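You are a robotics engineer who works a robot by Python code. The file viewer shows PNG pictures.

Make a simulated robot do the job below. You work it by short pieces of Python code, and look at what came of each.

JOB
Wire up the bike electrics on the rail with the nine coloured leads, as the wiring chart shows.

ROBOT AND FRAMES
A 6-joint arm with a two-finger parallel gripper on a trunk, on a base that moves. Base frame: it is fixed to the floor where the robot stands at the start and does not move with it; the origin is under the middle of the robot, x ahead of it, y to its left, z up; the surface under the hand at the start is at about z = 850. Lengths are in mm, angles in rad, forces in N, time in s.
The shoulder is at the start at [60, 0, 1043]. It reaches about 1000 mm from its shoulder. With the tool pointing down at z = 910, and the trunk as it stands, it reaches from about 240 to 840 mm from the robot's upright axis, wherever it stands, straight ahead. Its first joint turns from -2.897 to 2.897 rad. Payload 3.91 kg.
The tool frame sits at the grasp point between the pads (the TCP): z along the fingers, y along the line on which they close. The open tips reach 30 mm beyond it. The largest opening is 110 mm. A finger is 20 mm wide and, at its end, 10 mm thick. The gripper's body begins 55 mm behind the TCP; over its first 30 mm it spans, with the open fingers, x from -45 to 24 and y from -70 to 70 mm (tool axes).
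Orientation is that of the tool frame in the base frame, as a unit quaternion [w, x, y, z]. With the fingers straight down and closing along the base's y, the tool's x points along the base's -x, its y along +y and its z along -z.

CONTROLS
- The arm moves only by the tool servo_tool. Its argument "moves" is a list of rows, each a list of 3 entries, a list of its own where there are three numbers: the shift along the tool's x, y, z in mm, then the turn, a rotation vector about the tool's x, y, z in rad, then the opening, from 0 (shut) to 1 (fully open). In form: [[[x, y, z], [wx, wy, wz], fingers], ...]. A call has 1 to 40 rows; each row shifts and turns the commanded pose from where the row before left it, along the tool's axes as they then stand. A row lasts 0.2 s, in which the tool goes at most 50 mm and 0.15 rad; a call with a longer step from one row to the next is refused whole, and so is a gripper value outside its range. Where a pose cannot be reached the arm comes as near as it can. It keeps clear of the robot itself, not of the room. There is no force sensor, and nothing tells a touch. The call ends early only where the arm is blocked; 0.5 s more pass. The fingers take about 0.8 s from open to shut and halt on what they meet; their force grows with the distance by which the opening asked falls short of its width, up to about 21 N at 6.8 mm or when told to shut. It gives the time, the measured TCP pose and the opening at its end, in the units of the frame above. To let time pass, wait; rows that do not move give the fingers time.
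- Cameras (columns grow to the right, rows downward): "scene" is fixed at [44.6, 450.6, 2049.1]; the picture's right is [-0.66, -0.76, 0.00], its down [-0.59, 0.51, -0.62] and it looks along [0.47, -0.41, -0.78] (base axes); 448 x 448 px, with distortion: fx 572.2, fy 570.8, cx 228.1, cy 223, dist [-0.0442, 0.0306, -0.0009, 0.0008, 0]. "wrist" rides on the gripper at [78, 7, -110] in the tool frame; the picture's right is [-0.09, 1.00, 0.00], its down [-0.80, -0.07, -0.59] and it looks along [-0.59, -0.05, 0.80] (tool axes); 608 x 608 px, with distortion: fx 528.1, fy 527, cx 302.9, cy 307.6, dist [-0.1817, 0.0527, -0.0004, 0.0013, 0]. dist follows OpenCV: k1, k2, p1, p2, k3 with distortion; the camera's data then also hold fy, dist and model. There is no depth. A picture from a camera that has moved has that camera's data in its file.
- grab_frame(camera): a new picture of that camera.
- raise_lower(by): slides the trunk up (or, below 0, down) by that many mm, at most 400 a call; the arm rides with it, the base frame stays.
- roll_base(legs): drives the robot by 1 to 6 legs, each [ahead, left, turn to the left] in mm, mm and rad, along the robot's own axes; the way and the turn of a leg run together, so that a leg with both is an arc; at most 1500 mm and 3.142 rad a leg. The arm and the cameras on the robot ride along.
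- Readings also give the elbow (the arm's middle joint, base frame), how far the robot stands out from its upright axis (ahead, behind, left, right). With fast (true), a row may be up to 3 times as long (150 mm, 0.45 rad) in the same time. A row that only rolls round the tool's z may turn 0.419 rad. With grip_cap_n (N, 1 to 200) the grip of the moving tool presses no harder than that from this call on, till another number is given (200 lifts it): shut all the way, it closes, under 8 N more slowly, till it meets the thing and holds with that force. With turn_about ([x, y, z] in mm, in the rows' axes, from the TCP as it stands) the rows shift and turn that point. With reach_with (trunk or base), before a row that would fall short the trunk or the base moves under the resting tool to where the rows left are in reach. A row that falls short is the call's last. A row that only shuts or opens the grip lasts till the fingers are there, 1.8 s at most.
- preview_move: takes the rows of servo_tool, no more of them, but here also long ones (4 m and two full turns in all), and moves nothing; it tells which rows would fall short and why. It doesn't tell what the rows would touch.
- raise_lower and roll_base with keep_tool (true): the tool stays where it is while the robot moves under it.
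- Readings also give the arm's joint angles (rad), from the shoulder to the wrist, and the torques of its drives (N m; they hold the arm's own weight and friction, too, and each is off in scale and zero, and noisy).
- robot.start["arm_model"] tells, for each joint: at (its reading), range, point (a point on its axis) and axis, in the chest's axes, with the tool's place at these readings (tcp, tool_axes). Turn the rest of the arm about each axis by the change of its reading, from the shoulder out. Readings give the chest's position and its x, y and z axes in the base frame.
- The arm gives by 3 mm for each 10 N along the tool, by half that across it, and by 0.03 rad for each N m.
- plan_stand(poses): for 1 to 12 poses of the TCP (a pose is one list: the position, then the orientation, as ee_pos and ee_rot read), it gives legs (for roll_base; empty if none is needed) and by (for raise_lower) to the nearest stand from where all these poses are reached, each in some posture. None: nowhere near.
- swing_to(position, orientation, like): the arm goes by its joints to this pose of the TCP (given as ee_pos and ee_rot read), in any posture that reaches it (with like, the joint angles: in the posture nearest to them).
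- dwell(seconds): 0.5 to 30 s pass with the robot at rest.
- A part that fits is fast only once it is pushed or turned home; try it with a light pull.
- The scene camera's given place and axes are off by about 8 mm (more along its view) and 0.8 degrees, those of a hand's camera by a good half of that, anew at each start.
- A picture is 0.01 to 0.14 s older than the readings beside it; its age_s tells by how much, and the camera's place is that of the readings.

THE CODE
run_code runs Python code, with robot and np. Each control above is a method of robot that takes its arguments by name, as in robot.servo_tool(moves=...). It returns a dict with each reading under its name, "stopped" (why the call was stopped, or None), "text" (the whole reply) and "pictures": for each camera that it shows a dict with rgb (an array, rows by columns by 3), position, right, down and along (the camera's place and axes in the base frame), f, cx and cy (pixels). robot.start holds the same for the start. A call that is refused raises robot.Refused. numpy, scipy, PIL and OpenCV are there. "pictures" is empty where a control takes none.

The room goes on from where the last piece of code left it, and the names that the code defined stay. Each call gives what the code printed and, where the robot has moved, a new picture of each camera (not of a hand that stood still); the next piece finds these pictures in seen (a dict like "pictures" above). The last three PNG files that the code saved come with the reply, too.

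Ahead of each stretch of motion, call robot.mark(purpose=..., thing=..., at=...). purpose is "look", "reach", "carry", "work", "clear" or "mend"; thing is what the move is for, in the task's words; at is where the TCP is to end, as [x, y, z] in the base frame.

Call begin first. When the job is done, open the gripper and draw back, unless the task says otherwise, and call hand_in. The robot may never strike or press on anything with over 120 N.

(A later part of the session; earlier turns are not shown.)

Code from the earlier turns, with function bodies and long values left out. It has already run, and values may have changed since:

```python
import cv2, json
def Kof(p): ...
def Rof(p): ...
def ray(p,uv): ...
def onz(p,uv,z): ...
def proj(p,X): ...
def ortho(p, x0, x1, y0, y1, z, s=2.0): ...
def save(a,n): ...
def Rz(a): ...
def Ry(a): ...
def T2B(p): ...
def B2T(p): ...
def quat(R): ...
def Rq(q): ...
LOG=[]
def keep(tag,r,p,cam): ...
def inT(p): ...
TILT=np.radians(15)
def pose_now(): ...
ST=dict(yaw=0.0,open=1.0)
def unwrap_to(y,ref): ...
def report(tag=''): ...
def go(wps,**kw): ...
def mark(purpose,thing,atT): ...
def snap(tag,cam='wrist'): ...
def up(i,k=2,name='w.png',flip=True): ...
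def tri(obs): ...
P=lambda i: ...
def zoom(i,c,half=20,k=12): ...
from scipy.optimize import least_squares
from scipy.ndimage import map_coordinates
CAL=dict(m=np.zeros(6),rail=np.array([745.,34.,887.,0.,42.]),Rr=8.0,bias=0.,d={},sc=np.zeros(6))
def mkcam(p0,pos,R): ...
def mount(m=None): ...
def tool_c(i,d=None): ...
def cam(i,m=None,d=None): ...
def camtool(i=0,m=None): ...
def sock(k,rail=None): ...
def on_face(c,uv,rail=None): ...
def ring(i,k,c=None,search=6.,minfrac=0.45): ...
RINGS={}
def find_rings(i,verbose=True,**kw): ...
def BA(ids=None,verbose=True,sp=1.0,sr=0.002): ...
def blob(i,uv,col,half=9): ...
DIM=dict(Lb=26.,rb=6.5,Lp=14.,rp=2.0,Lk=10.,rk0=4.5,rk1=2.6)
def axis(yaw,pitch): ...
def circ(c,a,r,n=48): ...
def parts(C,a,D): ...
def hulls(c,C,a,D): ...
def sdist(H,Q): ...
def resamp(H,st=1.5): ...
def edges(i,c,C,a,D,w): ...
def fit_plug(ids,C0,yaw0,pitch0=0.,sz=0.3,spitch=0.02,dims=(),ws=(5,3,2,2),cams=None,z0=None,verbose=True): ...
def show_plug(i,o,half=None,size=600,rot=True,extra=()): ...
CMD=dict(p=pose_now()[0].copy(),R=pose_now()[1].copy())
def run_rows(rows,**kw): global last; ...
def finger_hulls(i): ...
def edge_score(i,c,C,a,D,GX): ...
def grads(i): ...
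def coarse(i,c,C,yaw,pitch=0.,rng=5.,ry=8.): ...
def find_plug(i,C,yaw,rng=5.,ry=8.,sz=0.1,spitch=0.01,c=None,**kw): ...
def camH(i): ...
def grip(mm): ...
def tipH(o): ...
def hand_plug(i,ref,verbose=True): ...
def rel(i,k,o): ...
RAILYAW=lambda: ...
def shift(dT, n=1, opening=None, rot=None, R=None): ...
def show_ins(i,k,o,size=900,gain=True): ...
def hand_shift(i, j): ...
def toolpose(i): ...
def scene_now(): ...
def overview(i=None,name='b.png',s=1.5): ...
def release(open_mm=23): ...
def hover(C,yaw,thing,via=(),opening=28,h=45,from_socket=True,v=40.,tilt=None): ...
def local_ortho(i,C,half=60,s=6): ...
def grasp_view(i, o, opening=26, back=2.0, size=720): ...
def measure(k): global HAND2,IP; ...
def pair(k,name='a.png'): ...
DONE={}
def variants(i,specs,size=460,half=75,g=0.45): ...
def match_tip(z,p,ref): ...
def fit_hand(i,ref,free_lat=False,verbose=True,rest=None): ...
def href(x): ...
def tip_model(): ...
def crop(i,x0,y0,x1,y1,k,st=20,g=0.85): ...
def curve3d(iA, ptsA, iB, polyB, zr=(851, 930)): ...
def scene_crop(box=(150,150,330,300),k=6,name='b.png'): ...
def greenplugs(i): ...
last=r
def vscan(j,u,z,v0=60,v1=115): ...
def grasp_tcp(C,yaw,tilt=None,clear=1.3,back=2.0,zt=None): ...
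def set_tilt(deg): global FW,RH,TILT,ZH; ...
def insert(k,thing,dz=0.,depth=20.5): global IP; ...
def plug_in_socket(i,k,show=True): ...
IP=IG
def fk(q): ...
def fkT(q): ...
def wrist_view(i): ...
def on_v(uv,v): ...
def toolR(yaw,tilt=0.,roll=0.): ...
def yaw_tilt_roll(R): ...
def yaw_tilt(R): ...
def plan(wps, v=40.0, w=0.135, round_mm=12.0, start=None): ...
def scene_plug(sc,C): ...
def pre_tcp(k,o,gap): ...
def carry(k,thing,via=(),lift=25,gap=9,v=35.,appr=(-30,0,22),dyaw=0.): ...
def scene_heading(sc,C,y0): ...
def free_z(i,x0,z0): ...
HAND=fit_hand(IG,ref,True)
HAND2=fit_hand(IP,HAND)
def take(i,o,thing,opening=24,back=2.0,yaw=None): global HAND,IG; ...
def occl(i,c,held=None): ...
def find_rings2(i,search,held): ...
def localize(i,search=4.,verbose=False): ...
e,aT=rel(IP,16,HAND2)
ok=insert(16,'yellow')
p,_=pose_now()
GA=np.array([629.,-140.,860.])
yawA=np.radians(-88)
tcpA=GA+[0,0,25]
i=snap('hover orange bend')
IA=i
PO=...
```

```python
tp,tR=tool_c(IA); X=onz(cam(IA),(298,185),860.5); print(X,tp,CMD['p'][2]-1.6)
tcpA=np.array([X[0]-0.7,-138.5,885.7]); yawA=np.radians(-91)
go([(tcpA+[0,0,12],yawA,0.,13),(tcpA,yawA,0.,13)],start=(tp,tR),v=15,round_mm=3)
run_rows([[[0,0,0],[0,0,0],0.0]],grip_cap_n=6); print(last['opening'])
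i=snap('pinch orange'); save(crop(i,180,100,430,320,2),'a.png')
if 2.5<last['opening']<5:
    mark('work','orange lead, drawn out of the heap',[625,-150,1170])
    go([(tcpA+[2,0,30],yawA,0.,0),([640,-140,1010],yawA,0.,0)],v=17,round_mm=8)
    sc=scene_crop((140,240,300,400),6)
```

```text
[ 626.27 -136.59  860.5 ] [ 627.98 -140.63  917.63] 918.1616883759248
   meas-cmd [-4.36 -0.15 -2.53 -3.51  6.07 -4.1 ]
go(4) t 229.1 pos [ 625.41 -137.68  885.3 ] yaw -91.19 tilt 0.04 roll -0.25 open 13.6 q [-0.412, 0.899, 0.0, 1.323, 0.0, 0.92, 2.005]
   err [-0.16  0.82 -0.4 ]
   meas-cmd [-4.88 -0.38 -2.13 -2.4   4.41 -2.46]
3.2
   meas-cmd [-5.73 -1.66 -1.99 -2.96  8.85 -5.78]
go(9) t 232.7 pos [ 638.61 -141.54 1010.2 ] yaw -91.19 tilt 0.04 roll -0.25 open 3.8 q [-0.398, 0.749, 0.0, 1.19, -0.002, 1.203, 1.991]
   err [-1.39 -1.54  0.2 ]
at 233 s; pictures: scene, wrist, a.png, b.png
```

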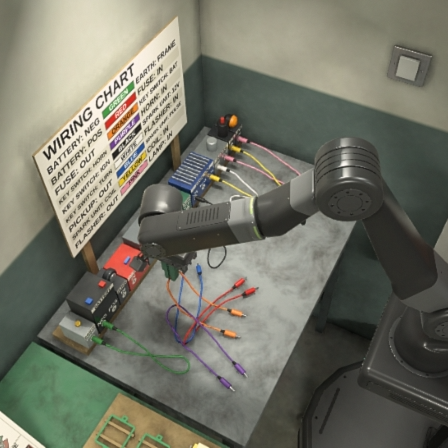

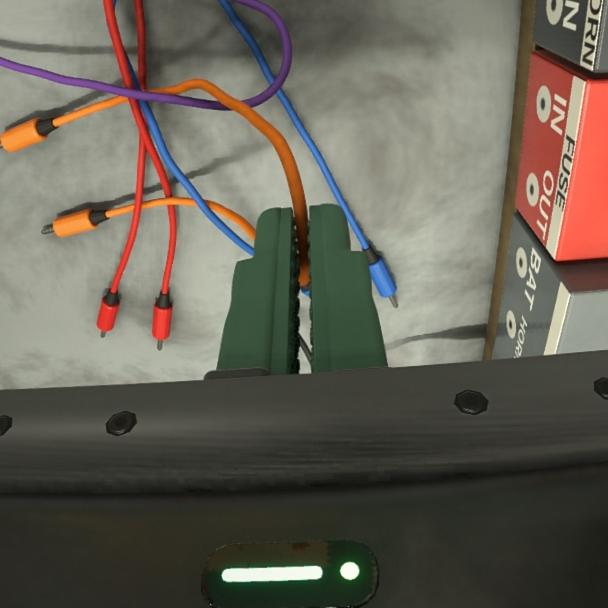

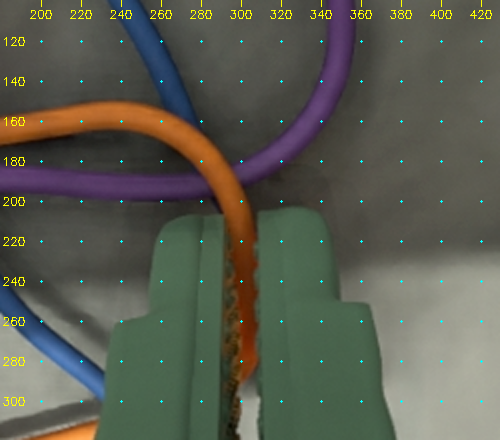

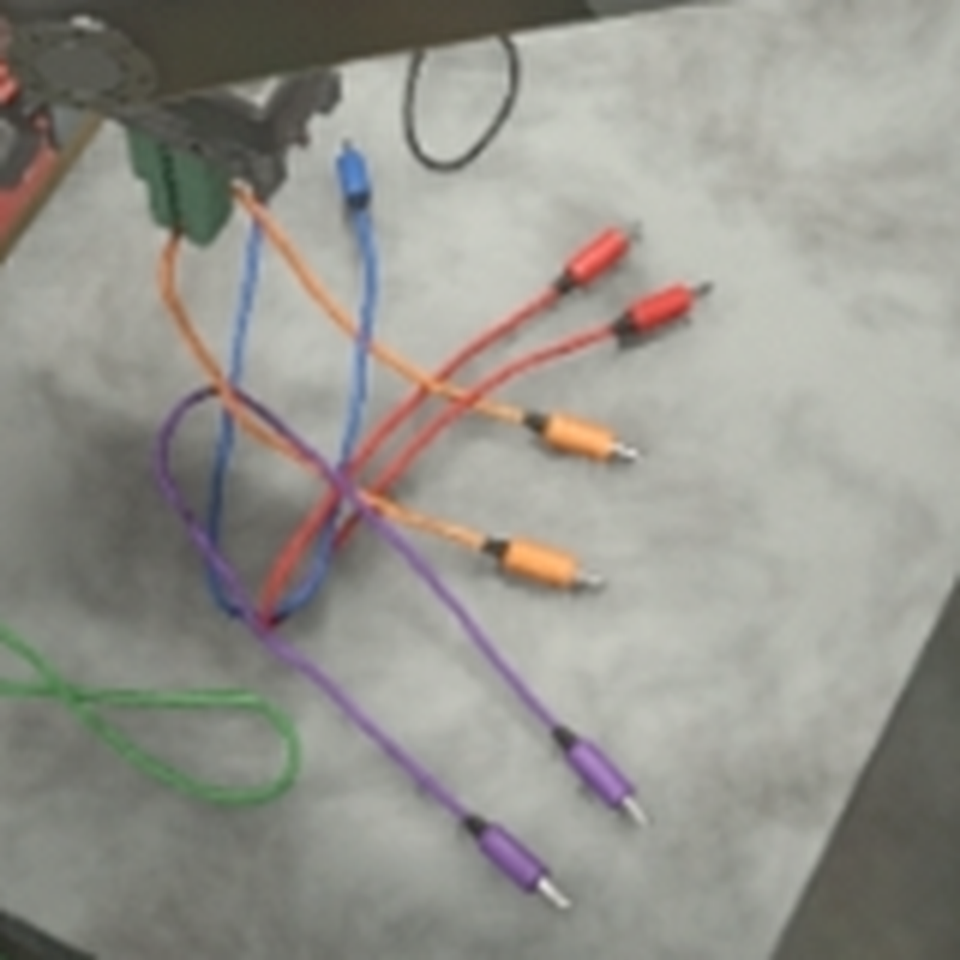

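```python
go([([645,-142,1100],yawA,0.,0),([635,-150,1175],yawA,0.,0)],v=15,round_mm=8)
sc=scene_crop((140,240,300,400),5)
```

```text
meas-cmd [-4.08 -0.5  -3.43 -2.4   4.41 -1.89]
go(13) t 236.4 pos [ 635.24 -149.35 1173.5 ] yaw -90.78 tilt -0.04 roll 0.25 open 3.8 q [-0.387, 0.611, 0.0, 0.944, -0.002, 1.581, 1.974]
   err [ 0.24  0.65 -1.5 ]
at 237 s; pictures: scene, wrist, b.png
```

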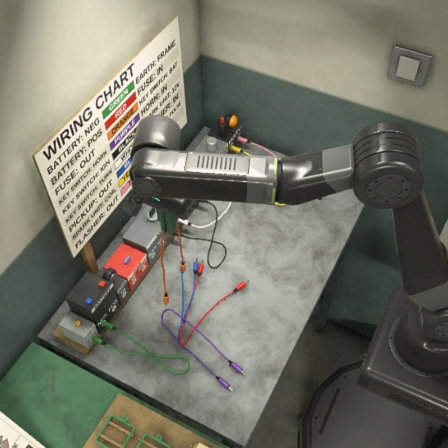

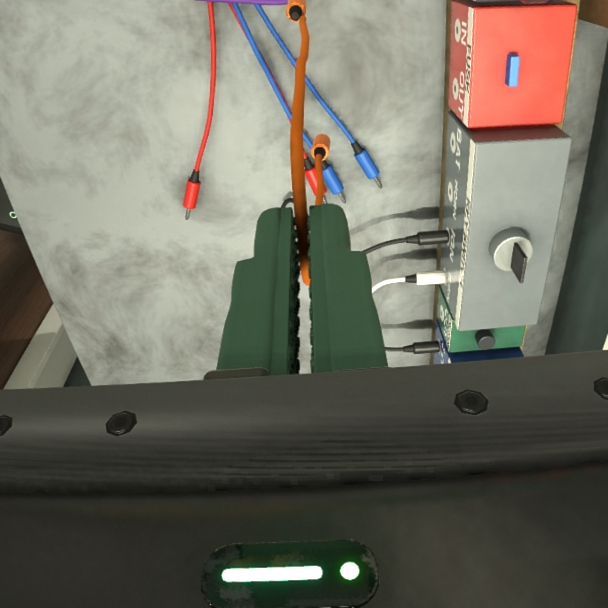

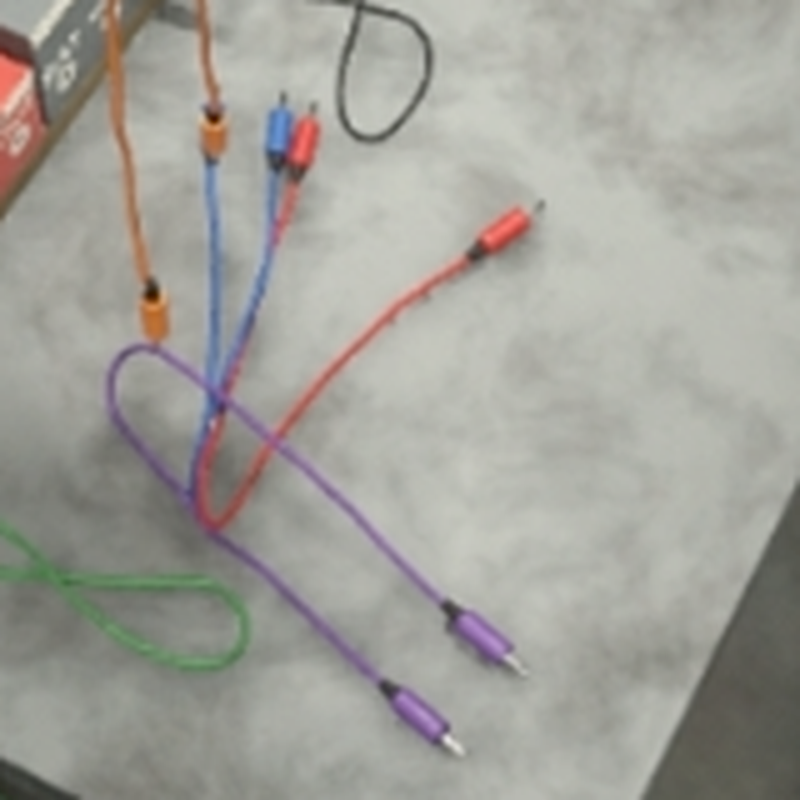

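```python
y1=np.radians(-14)
wp=[([600,-220,1185],np.radians(-78),0,0),([480,-460,1180],np.radians(-30),0,0),([438,-540,1150],y1,0,0)]
rows,_=plan(wp,v=22,w=0.1,round_mm=25); print(len(rows),robot.preview_move(moves=rows)['text'])
mark('carry','orange lead to the free front of the table',[480,-345,892])
go(wp,v=22,w=0.1,round_mm=25)
```

```text
22 every row is in reach
   meas-cmd [-3.81  0.57 -3.83  0.81  1.29 -3.21]
go(22) t 244.2 pos [ 439.11 -539.24 1147.8 ] yaw -14.08 tilt 0.13 roll 0.22 open 3.8 q [0.435, 0.29, 0.0, 1.466, 0.003, 1.386, -0.187]
   err [ 1.11  0.76 -2.2 ]
at 244 s; pictures: scene, wrist
```

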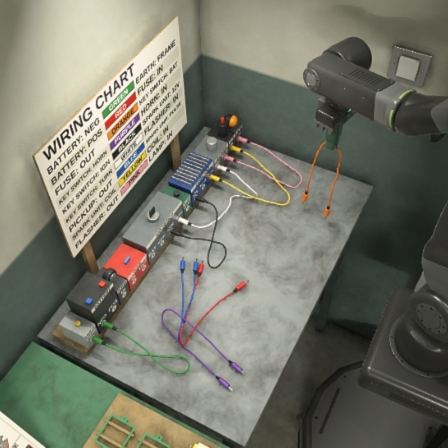

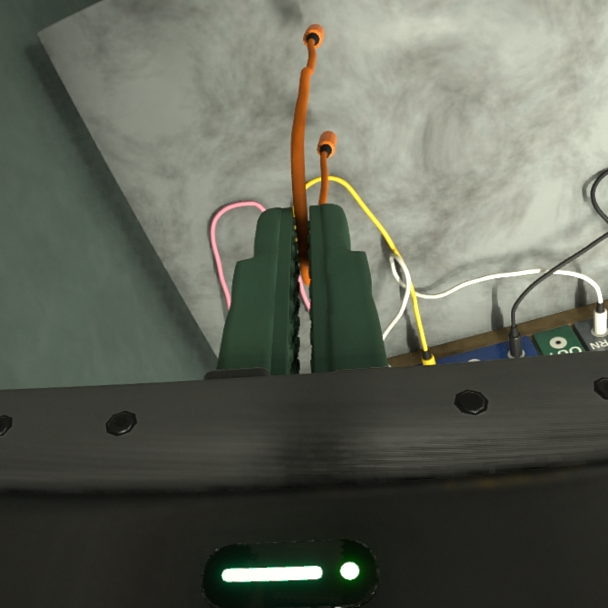

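```python
y=ST['yaw']
wp=[([440,-562,1118],y,0,0),([444,-530,1078],y,0,0),([455,-440,1008],y,0,0),([468,-365,938],y+0.04,0,0),([472,-342,892],y+0.06,0,0)]
go(wp,v=18,round_mm=15)
p,_=pose_now(); y=ST['yaw']; mark('clear','orange lead',p+[10,20,50])
run_rows([[[0,0,0],[0,0,0],16/110]],grip_cap_n=200)
mark('reach','blue lead, first plug',[675,-235,883])
go([(p+[0,0,35],y,0,16),([520,-260,975],y-0.3,0.1,40),([585,-130,985],np.radians(-62),TILT,70)],round_mm=10)
i=snap('over heap'); IT=i; sc=overview(); save(ortho(cam(i),480,740,-320,0,856,3.2),'a.png')
```

```text
meas-cmd [-5.56  0.06 -1.61 -0.57  3.77  1.75]
go(21) t 250.7 pos [ 469.95 -342.61  894.1 ] yaw -10.28 tilt -0.13 roll -0.10 open 3.8 q [-0.07, 0.625, 0.0, 1.894, -0.003, 0.625, 0.255]
   err [-2.05 -0.61  2.1 ]
   meas-cmd [-5.43 -0.42 -2.11 -0.57  3.77 -0.25]
   meas-cmd [-4.94  0.01 -2.46 -5.2   1.08  3.44]
go(10) t 254.8 pos [ 585.09 -129.59  985.2 ] yaw -61.79 tilt 15.31 roll 0.01 open 69.5 q [-0.552, 0.689, 0.0, 1.461, -0.312, 1.03, 1.805]
   err [0.09 0.41 0.2 ]
at 255 s; pictures: scene, wrist, b.png, a.png
```

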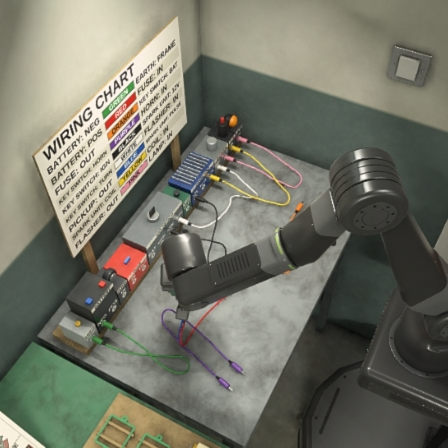

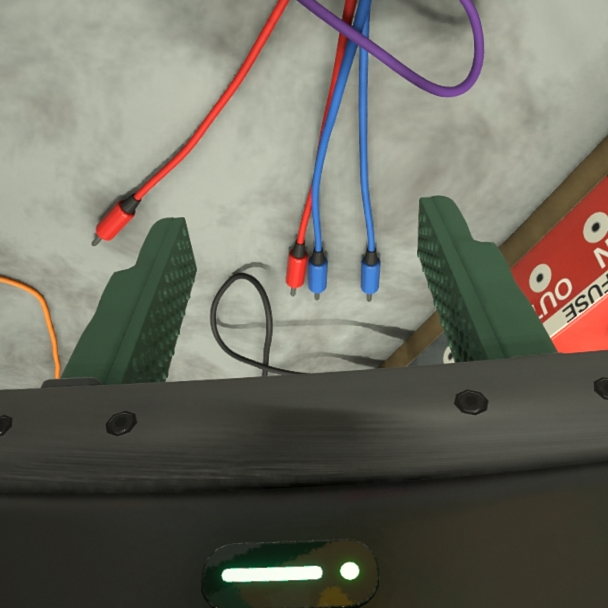

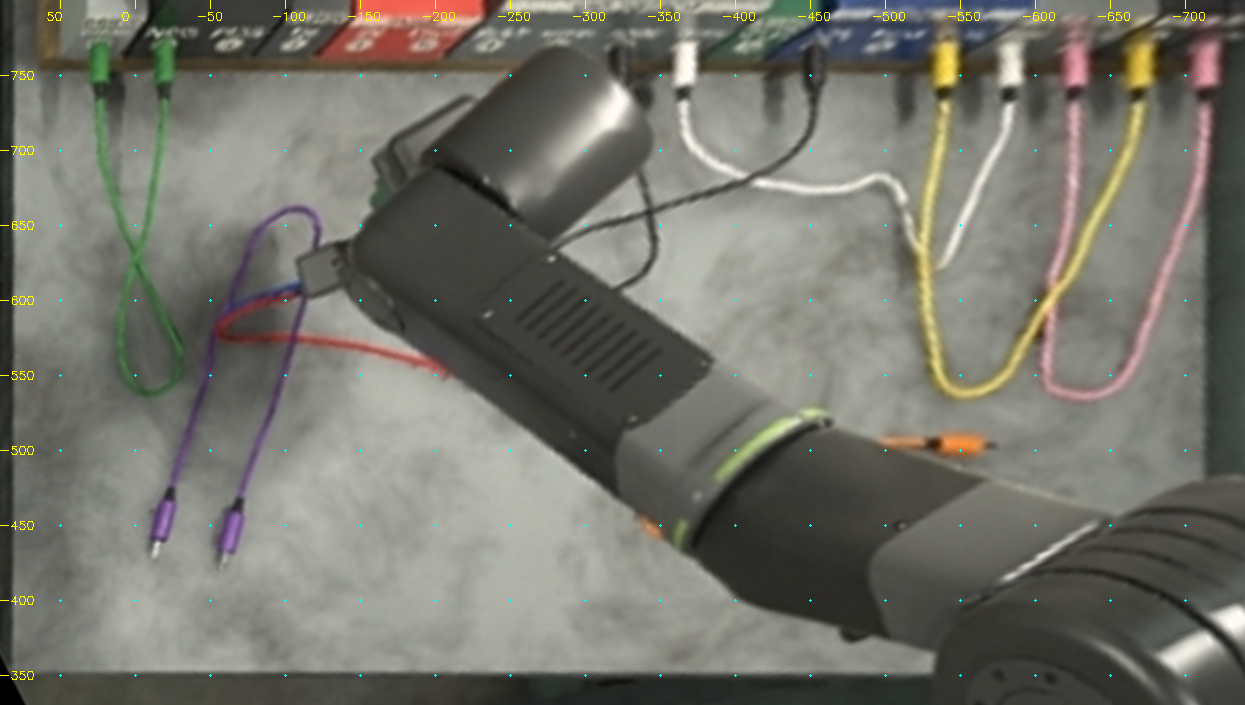

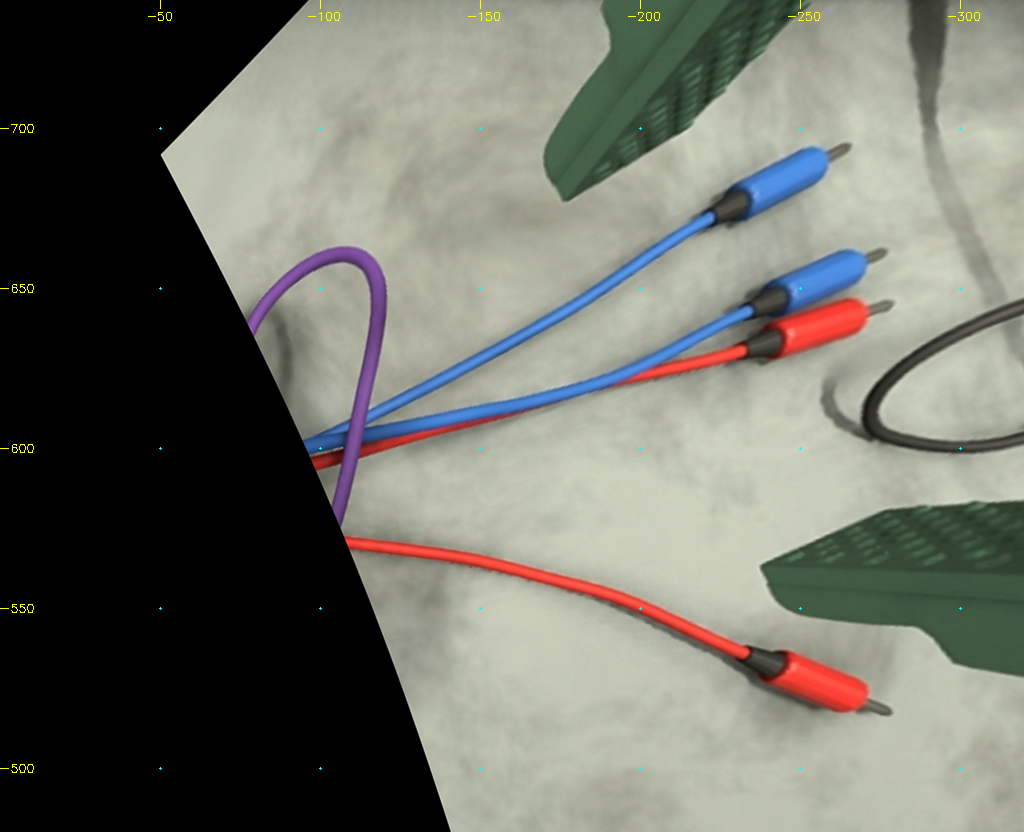

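```python
ISC=sc
mark('reach','blue lead, by its bend',[595,-75,910])
go([([592,-72,955],np.radians(-76),0.,16)],v=30)
i=snap('hover blue bend'); IA=i
save(crop(i,170,20,450,300,3),'a.png'); save(crop(ISC,160,305,210,355,16,st=5),'b.png')
```

```text
meas-cmd [-6.8  -0.41 -1.57 -6.71 -0.24  2.22]
go(4) t 256.0 pos [590.37 -72.29 956.2 ] yaw -76.07 tilt 0.10 roll 0.05 open 15.9 q [-0.543, 0.777, 0.0, 1.318, 0.0, 1.045, 1.876]
   err [-1.63 -0.29  1.2 ]
at 256 s; pictures: scene, wrist, a.png, b.png
```

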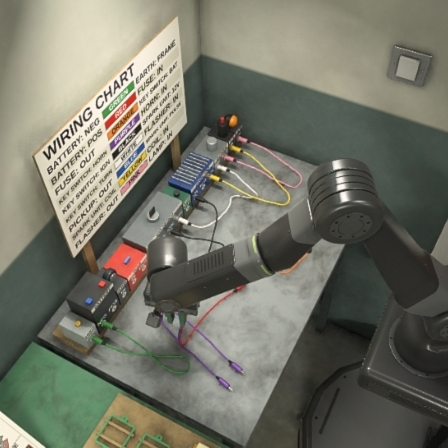

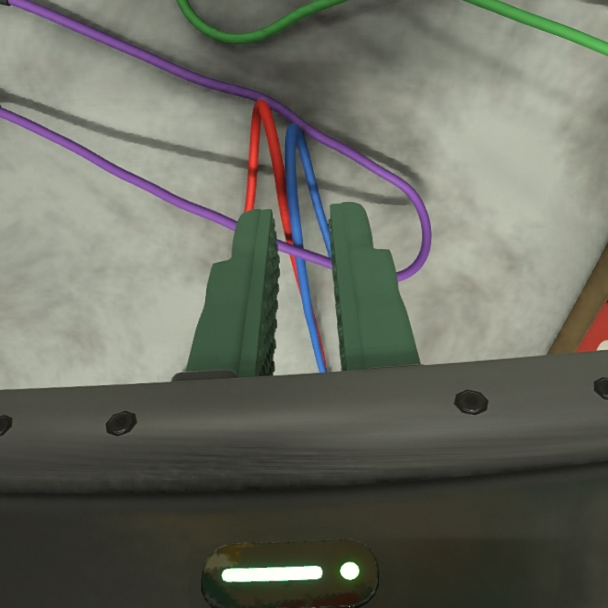

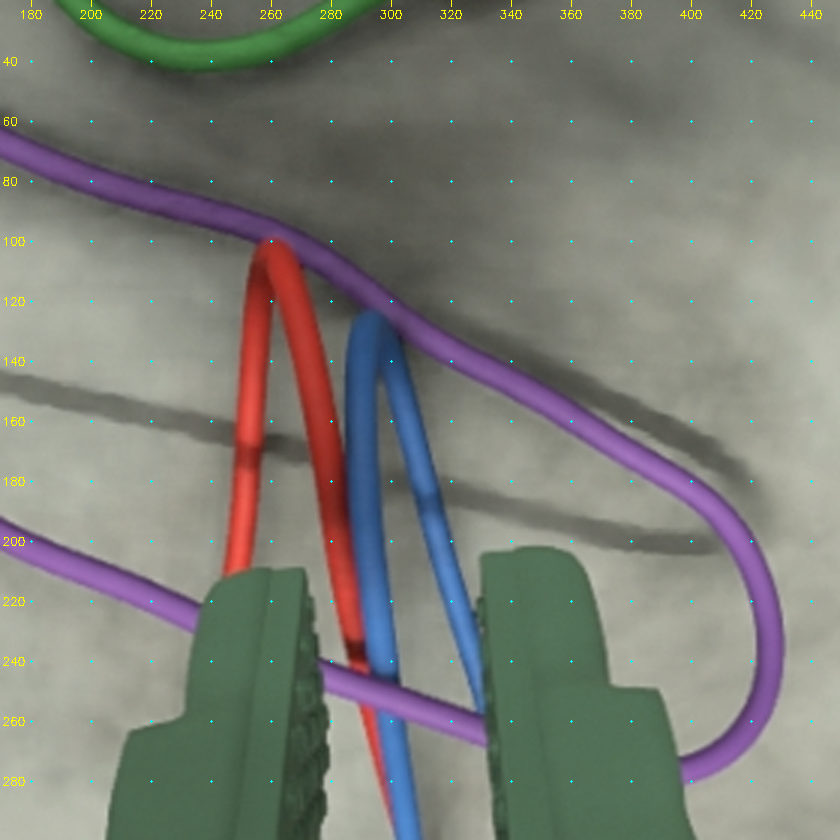

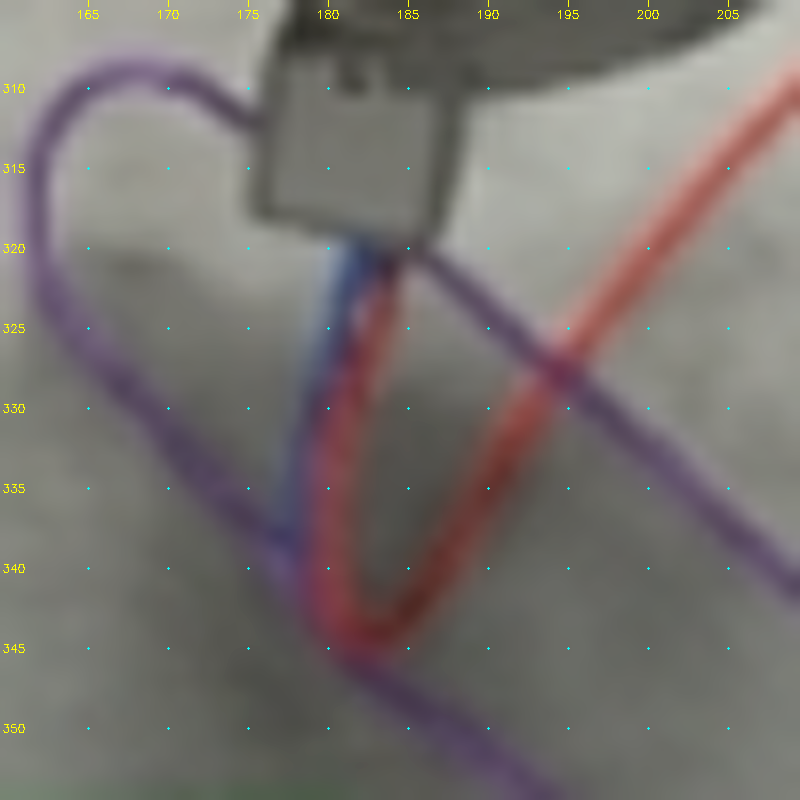

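```python
im=LOG[IA]['p']['rgb'].astype('f4'); c=cam(IA)
def span(row,x0,x1,f):
    xs=np.arange(x0,x1,0.1); pr=np.mean([np.stack([map_coordinates(im[...,ch],[np.full(len(xs),row+d),xs+0.0],order=1) for ch in range(3)],1) for d in (-1,0,1)],0)
    s_=f(pr); on=np.where(s_>0.5*np.percentile(s_,95))[0]; return xs[on[0]],xs[on[-1]]
fb=lambda p:(p[:,2]-p[:,0])/(p.sum(1)+60); fr=lambda p:(p[:,0]-p[:,2])/(p.sum(1)+60)
def zof(row,a,b,dia):
    d=ray(c,[(a,row),(b,row)]); ang=np.arccos(d[0]@d[1]); m=d.mean(0); return c['position']+m/np.linalg.norm(m)*dia/ang
for nm,f,L in (('blue low',fb,[(200,306,326),(220,312,331)]),('red low',fr,[(150,243,262),(195,240,260)]),('blue top',fb,[(165,282,299),(180,280,302),(200,282,304),(220,283,306)]),('red top',fr,[(135,262,282),(150,265,284)])):
    for row,x0,x1 in L:
        a,b=span(row,x0,x1,f); print(nm,row,'%.1f %.1f w %.1f'%(a,b,b-a),zof(row,a,b,4.0))
print('purple'); curve3d(IA,[(427,235),(420,265),(400,277),(330,263),(300,252),(280,246),(230,223)],IT,[(470,0),(480,30),(478,65),(465,87),(445,92),(420,83),(380,55),(340,27),(305,2)],zr=(860,920))
print('blue top'); curve3d(IA,[(302,280),(310,320),(320,360)],IT,[(365,0),(352,45),(338,90),(325,140),(317,190),(318,240)],zr=(852,920))
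```

```text
blue low 200 311.5 320.1 w 8.6 [601.47 -98.5  843.67]
blue low 220 317.5 325.8 w 8.3 [ 606.36 -109.83  840.8 ]
red low 150 249.1 258.1 w 9.0 [570.13 -79.18 842.09]
red low 195 245.8 254.7 w 8.9 [571.23 -97.51 850.18]
blue top 165 285.2 295.0 w 9.8 [586.34 -75.37 863.68]
blue top 180 285.9 296.0 w 10.1 [587.21 -77.96 872.9 ]
blue top 200 287.9 297.4 w 9.5 [589.61 -90.18 865.03]
blue top 220 290.5 299.7 w 9.2 [ 592.17 -100.36  863.13]
red top 135 265.9 277.0 w 11.1 [577.26 -57.67 882.2 ]
red top 150 269.3 280.1 w 10.8 [579.18 -64.02 879.84]
purple
(427, 235) [646.3  -91.11 877.5 ] miss 0.1
(420, 265) [ 644.63 -101.24  885.5 ] miss 1.1
(400, 277) [628.77 -91.03 913.5 ] miss 0.1
(330, 263) [ 606.02 -100.11  895.5 ] miss 0.1
(300, 252) [594.03 -98.48 893.  ] miss 0.2
(280, 246) [586.   -96.42 894.  ] miss 0.1
(230, 223) [566.47 -87.76 897.  ] miss 21.1
blue top
(302, 280) [ 597.47 -115.22  887.  ] miss 0.1
(310, 320) [ 605.73 -143.65  876.5 ] miss 0.1
(320, 360) [ 616.36 -175.33  868.  ] miss 0.1
at 256 s; pictures: none, as the robot has not moved
```

```python
print('red top / scene'); curve3d(IA,[(266,112),(271,132),(276,157),(280,185),(284,215)],ISC,[(184.3,320.5),(182.7,325),(181.3,330),(180.3,335),(180,340),(180.8,343),(182.5,344.3)],zr=(860,905))
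print('blue top / scene'); curve3d(IA,[(291,140),(290.5,165),(292,195),(295,225)],ISC,[(182,319.5),(180.5,325),(179,330),(178,335),(177.7,338.5)],zr=(860,905))
save(np.hstack([crop(IT,290,0,400,130,5),crop(IA,260,230,370,360,5)]),'a.png')
```

```text
red top / scene
(266, 112) [574.48 -46.39 893.  ] miss 0.0
(271, 132) [577.05 -50.7  900.  ] miss 0.1
(276, 157) [579.75 -57.5  904.  ] miss 0.0
(280, 185) [582.36 -66.91 904.5 ] miss 0.3
(284, 215) [585.23 -77.82 904.5 ] miss 0.4
blue top / scene
(291, 140) [583.91 -52.77 899.  ] miss 0.0
(290.5, 165) [584.8  -59.35 904.5 ] miss 0.4
(292, 195) [586.86 -69.93 904.5 ] miss 0.9
(295, 225) [589.57 -81.11 904.5 ] miss 1.1
at 256 s; pictures: a.png
```

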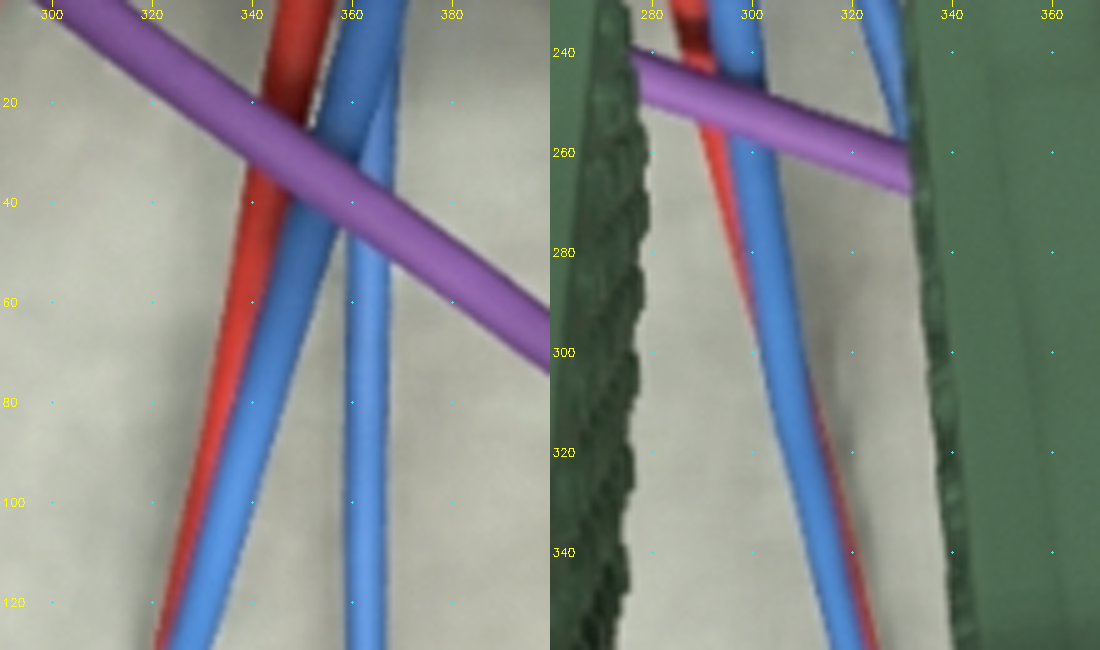

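```python
c=cam(IA); Xs=np.array([onz(c,uv,889) for uv in ((290.3,170),(291.3,190),(293.5,210),(296,230))]); print(Xs)
X=np.array([np.interp(82.5,-Xs[:,1],Xs[:,0]),-82.5,889]); d=Xs[-1]-Xs[0]; yawA=np.arctan2(d[1],d[0]); print(X,np.degrees(yawA))
tp,tR=tool_c(IA); print(tp,CMD['p'][2]-1.9)
tcpA=np.array([X[0]+1.2,X[1],915.])
go([(tcpA+[0,0,9],yawA,0.,9)],start=(tp,tR),v=15)
i=snap('above blue'); a=crop(i,230,140,380,310,4); save(a,'a.png')
ct=camtool(i); print(proj(ct,[0,0,35]),proj(ct,[9,0,35]),proj(ct,[-9,0,35]))
```

```text
[[585.65 -67.33 889.  ]
 [587.15 -75.05 889.  ]
 [589.16 -83.02 889.  ]
 [591.37 -91.32 889.  ]]
[589.03 -82.5  889.  ] -76.61253511649198
[590.99 -72.18 956.06] 955.8683446329064
   meas-cmd [-5.49  0.39 -1.75  1.85  7.33  2.94]
go(4) t 257.0 pos [590.91 -81.63 923.9 ] yaw -76.58 tilt -0.51 roll -0.27 open 10.0 q [-0.525, 0.817, 0.0, 1.351, 0.01, 0.974, 1.861]
   err [ 0.69  0.87 -0.1 ]
[303.3  225.49] [300.78 199.52] [305.68 250.01]
at 257 s; pictures: scene, wrist, a.png
```

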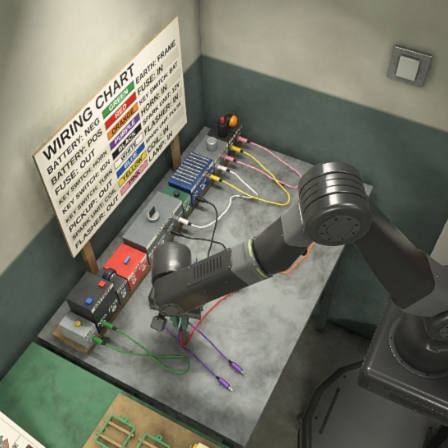

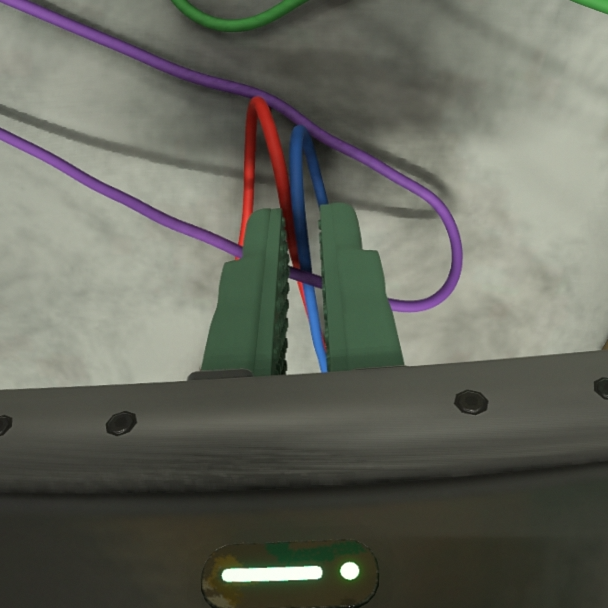

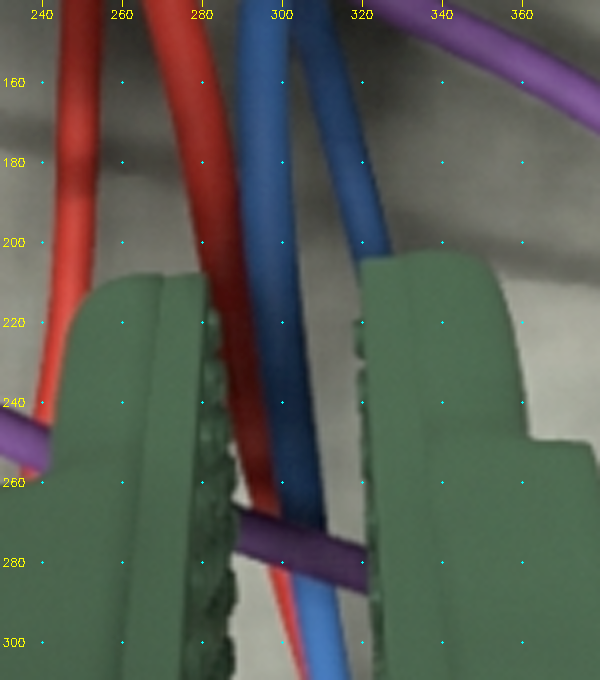

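```python
run_rows(shift([0.7,0.2,-9],2))
run_rows([[[0,0,0],[0,0,0],0.0]],grip_cap_n=6); print(last['opening'])
i=snap('pinch blue'); a=crop(i,230,120,380,310,3)
if 2.5<last['opening']<5:
    p,_=pose_now(); mark('work','blue lead, drawn out from under the purple',[610,-20,1170])
    go([(p+[2,8,18],yawA,0.,0),(p+[4,28,42],yawA,0.,0)],v=15,round_mm=5)
    i=snap('lift blue'); a=np.hstack([a,crop(i,230,120,380,310,3)])
save(a,'a.png')
```

```text
meas-cmd [-5.49  1.09 -2.06  0.54  8.84  2.94]
   meas-cmd [-5.35  0.61 -2.36  0.14  3.2   2.93]
3.9
   meas-cmd [-5.34  0.37 -2.47 -2.88  0.57  3.45]
go(5) t 260.6 pos [595.77 -53.47 956.2 ] yaw -76.58 tilt 0.20 roll 0.11 open 3.9 q [-0.567, 0.799, 0.0, 1.272, -0.003, 1.068, 1.909]
   err [-0.05 -0.24 -0.1 ]
at 261 s; pictures: scene, wrist, a.png
```

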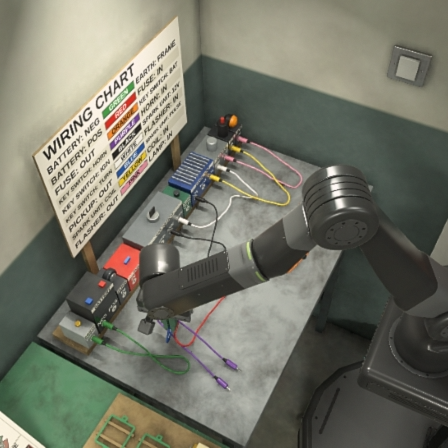

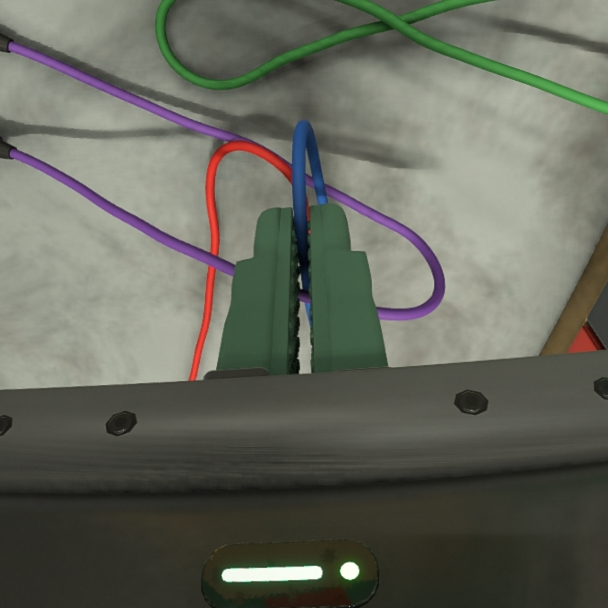

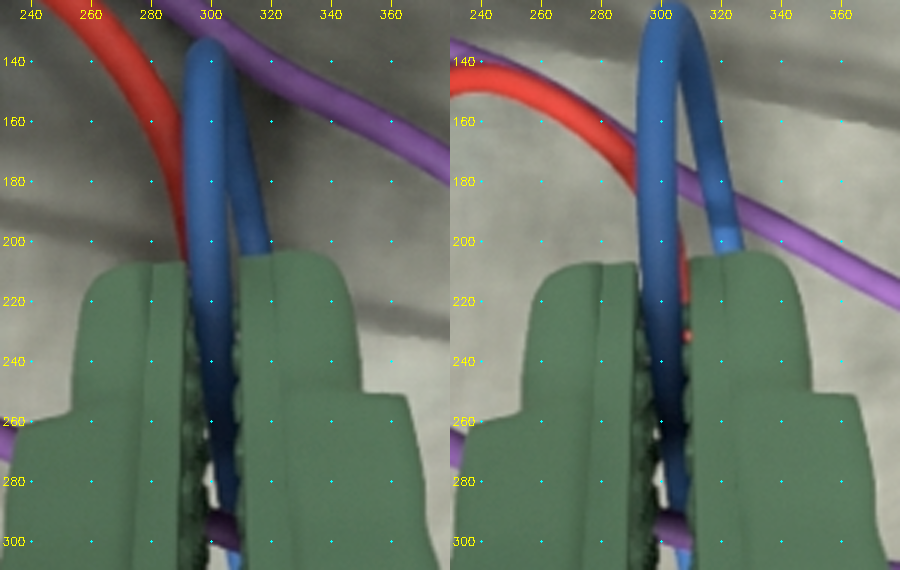

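```python
wp=[([605,-25,1030],yawA,0.,0),([615,-25,1110],yawA,0.,0),([620,-50,1185],yawA,0.,0)]
rows,_=plan(wp,v=16); print(robot.preview_move(moves=rows)['text'])
go(wp,v=16,round_mm=10)
sc=scene_crop((110,240,290,410),5)
```

```text
every row is in reach
   meas-cmd [-6.78  0.18 -0.29 -4.39 -0.74  3.98]
go(16) t 264.5 pos [ 618.44  -50.93 1187.2 ] yaw -76.58 tilt 0.10 roll 0.05 open 3.9 q [-0.548, 0.661, 0.0, 0.829, -0.002, 1.649, 1.888]
   err [-1.56 -0.93  2.2 ]
at 265 s; pictures: scene, wrist, b.png
```

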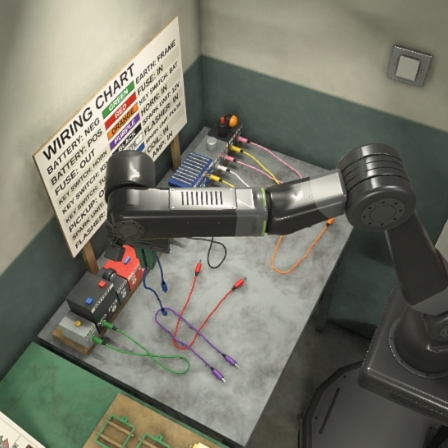

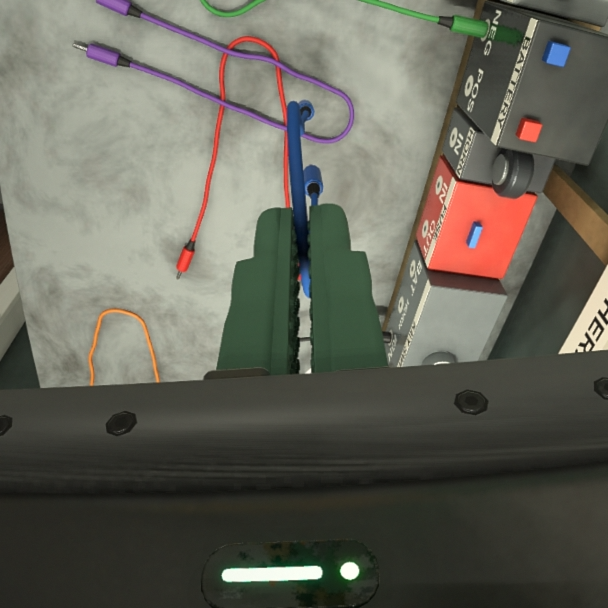

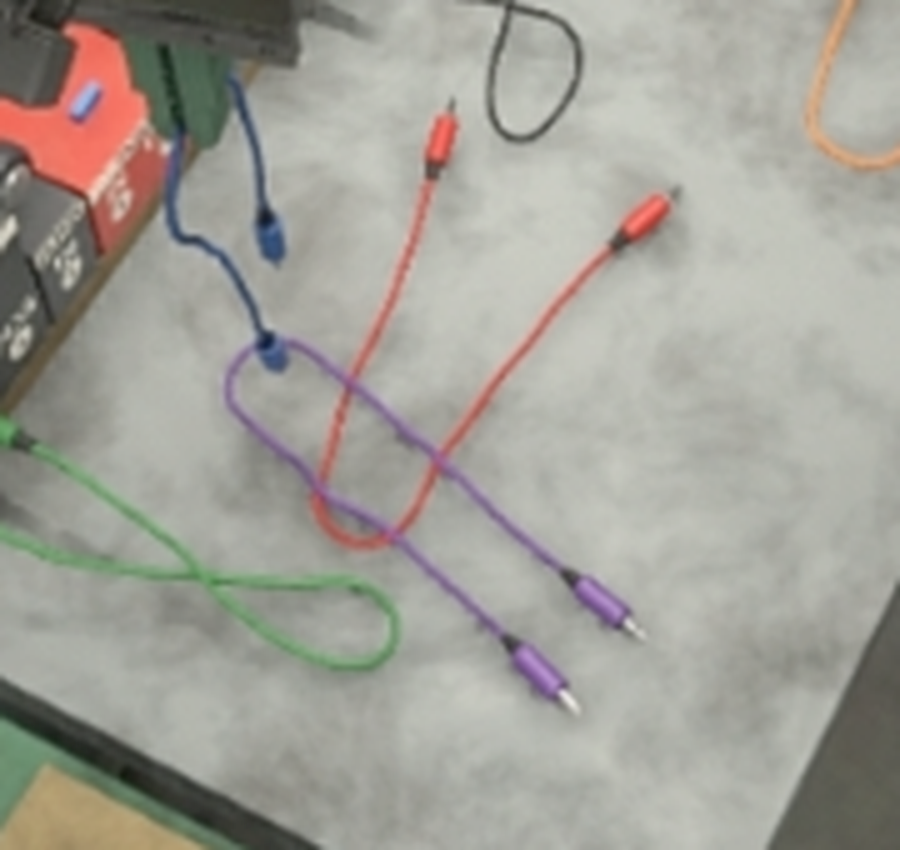

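```python
wp=[([560,-110,1185],np.radians(-45),0,0),([450,-215,1170],np.radians(15),0,0),([425,-240,1145],np.radians(28),0,0)]
rows,_=plan(wp,v=18,w=0.1,round_mm=20); print(len(rows),robot.preview_move(moves=rows)['text'])
mark('carry','blue lead, bend to the front of its sockets',[548,-412,900])
go(wp,v=18,w=0.1,round_mm=20)
```

```text
20 every row is in reach
   meas-cmd [-6.15 -0.47 -1.41  1.26  5.6  -0.72]
go(20) t 271.4 pos [ 424.85 -239.7  1143.2 ] yaw 27.73 tilt -0.17 roll 0.46 open 3.9 q [-0.368, 0.119, 0.0, 1.672, 0.007, 1.354, -0.112]
   err [-0.15  0.3  -1.8 ]
at 271 s; pictures: scene, wrist
```

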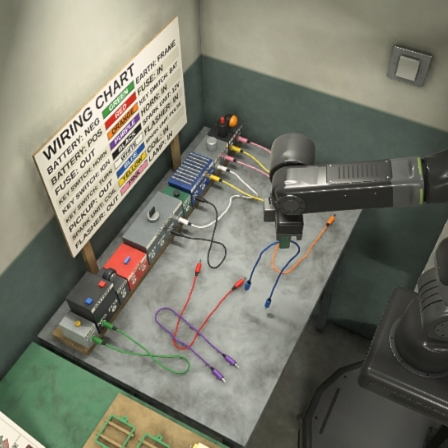

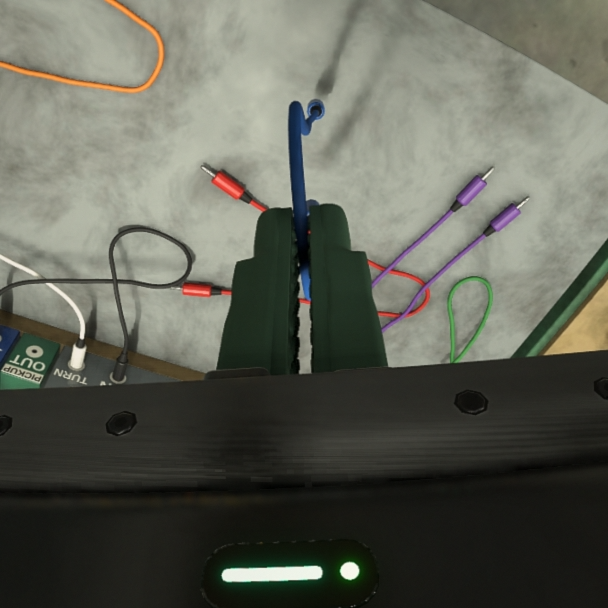

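```python
import inspect
print(pose_now())
```

```text
(array([ 424.85, -239.7 , 1143.2 ]), array([[-0.89, -0.47, -0.01],
       [-0.47,  0.89,  0.01],
       [ 0.  ,  0.01, -1.  ]]))
at 271 s; pictures: none, as the robot has not moved
```

```python
sc=overview(); w=snap('blue hang'); save(LOG[w]['p']['rgb'],'a.png')
import PIL.Image as Im
save(np.array(Im.fromarray(LOG[sc]['p']['rgb']).resize((1120,1120),Im.LANCZOS)),'c.png')
print(sc,w)
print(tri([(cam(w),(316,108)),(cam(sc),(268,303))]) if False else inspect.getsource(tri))
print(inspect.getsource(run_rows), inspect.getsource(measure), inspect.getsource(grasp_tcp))
```

```text
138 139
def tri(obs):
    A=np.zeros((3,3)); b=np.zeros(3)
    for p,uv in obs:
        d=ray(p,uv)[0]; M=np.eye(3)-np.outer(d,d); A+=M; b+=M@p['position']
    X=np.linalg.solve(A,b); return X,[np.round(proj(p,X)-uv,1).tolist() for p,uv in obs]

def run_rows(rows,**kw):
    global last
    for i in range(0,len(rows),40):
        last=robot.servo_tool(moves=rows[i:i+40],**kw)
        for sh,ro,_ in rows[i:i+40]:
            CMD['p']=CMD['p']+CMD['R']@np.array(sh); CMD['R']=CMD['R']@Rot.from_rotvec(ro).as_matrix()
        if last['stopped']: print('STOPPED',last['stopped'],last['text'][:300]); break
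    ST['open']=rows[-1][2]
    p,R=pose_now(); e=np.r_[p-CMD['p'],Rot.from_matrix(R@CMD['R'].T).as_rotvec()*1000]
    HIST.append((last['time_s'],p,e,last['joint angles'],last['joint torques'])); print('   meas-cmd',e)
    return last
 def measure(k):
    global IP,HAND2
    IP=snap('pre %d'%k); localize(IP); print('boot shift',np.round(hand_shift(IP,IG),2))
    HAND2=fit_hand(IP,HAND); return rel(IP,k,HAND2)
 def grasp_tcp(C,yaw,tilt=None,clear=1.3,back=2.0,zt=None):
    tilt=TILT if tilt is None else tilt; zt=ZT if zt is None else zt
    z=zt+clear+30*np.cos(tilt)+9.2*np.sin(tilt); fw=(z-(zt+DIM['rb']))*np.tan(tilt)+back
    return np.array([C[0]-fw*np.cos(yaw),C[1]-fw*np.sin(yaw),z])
at 273 s; pictures: b.png, a.png, c.png
```

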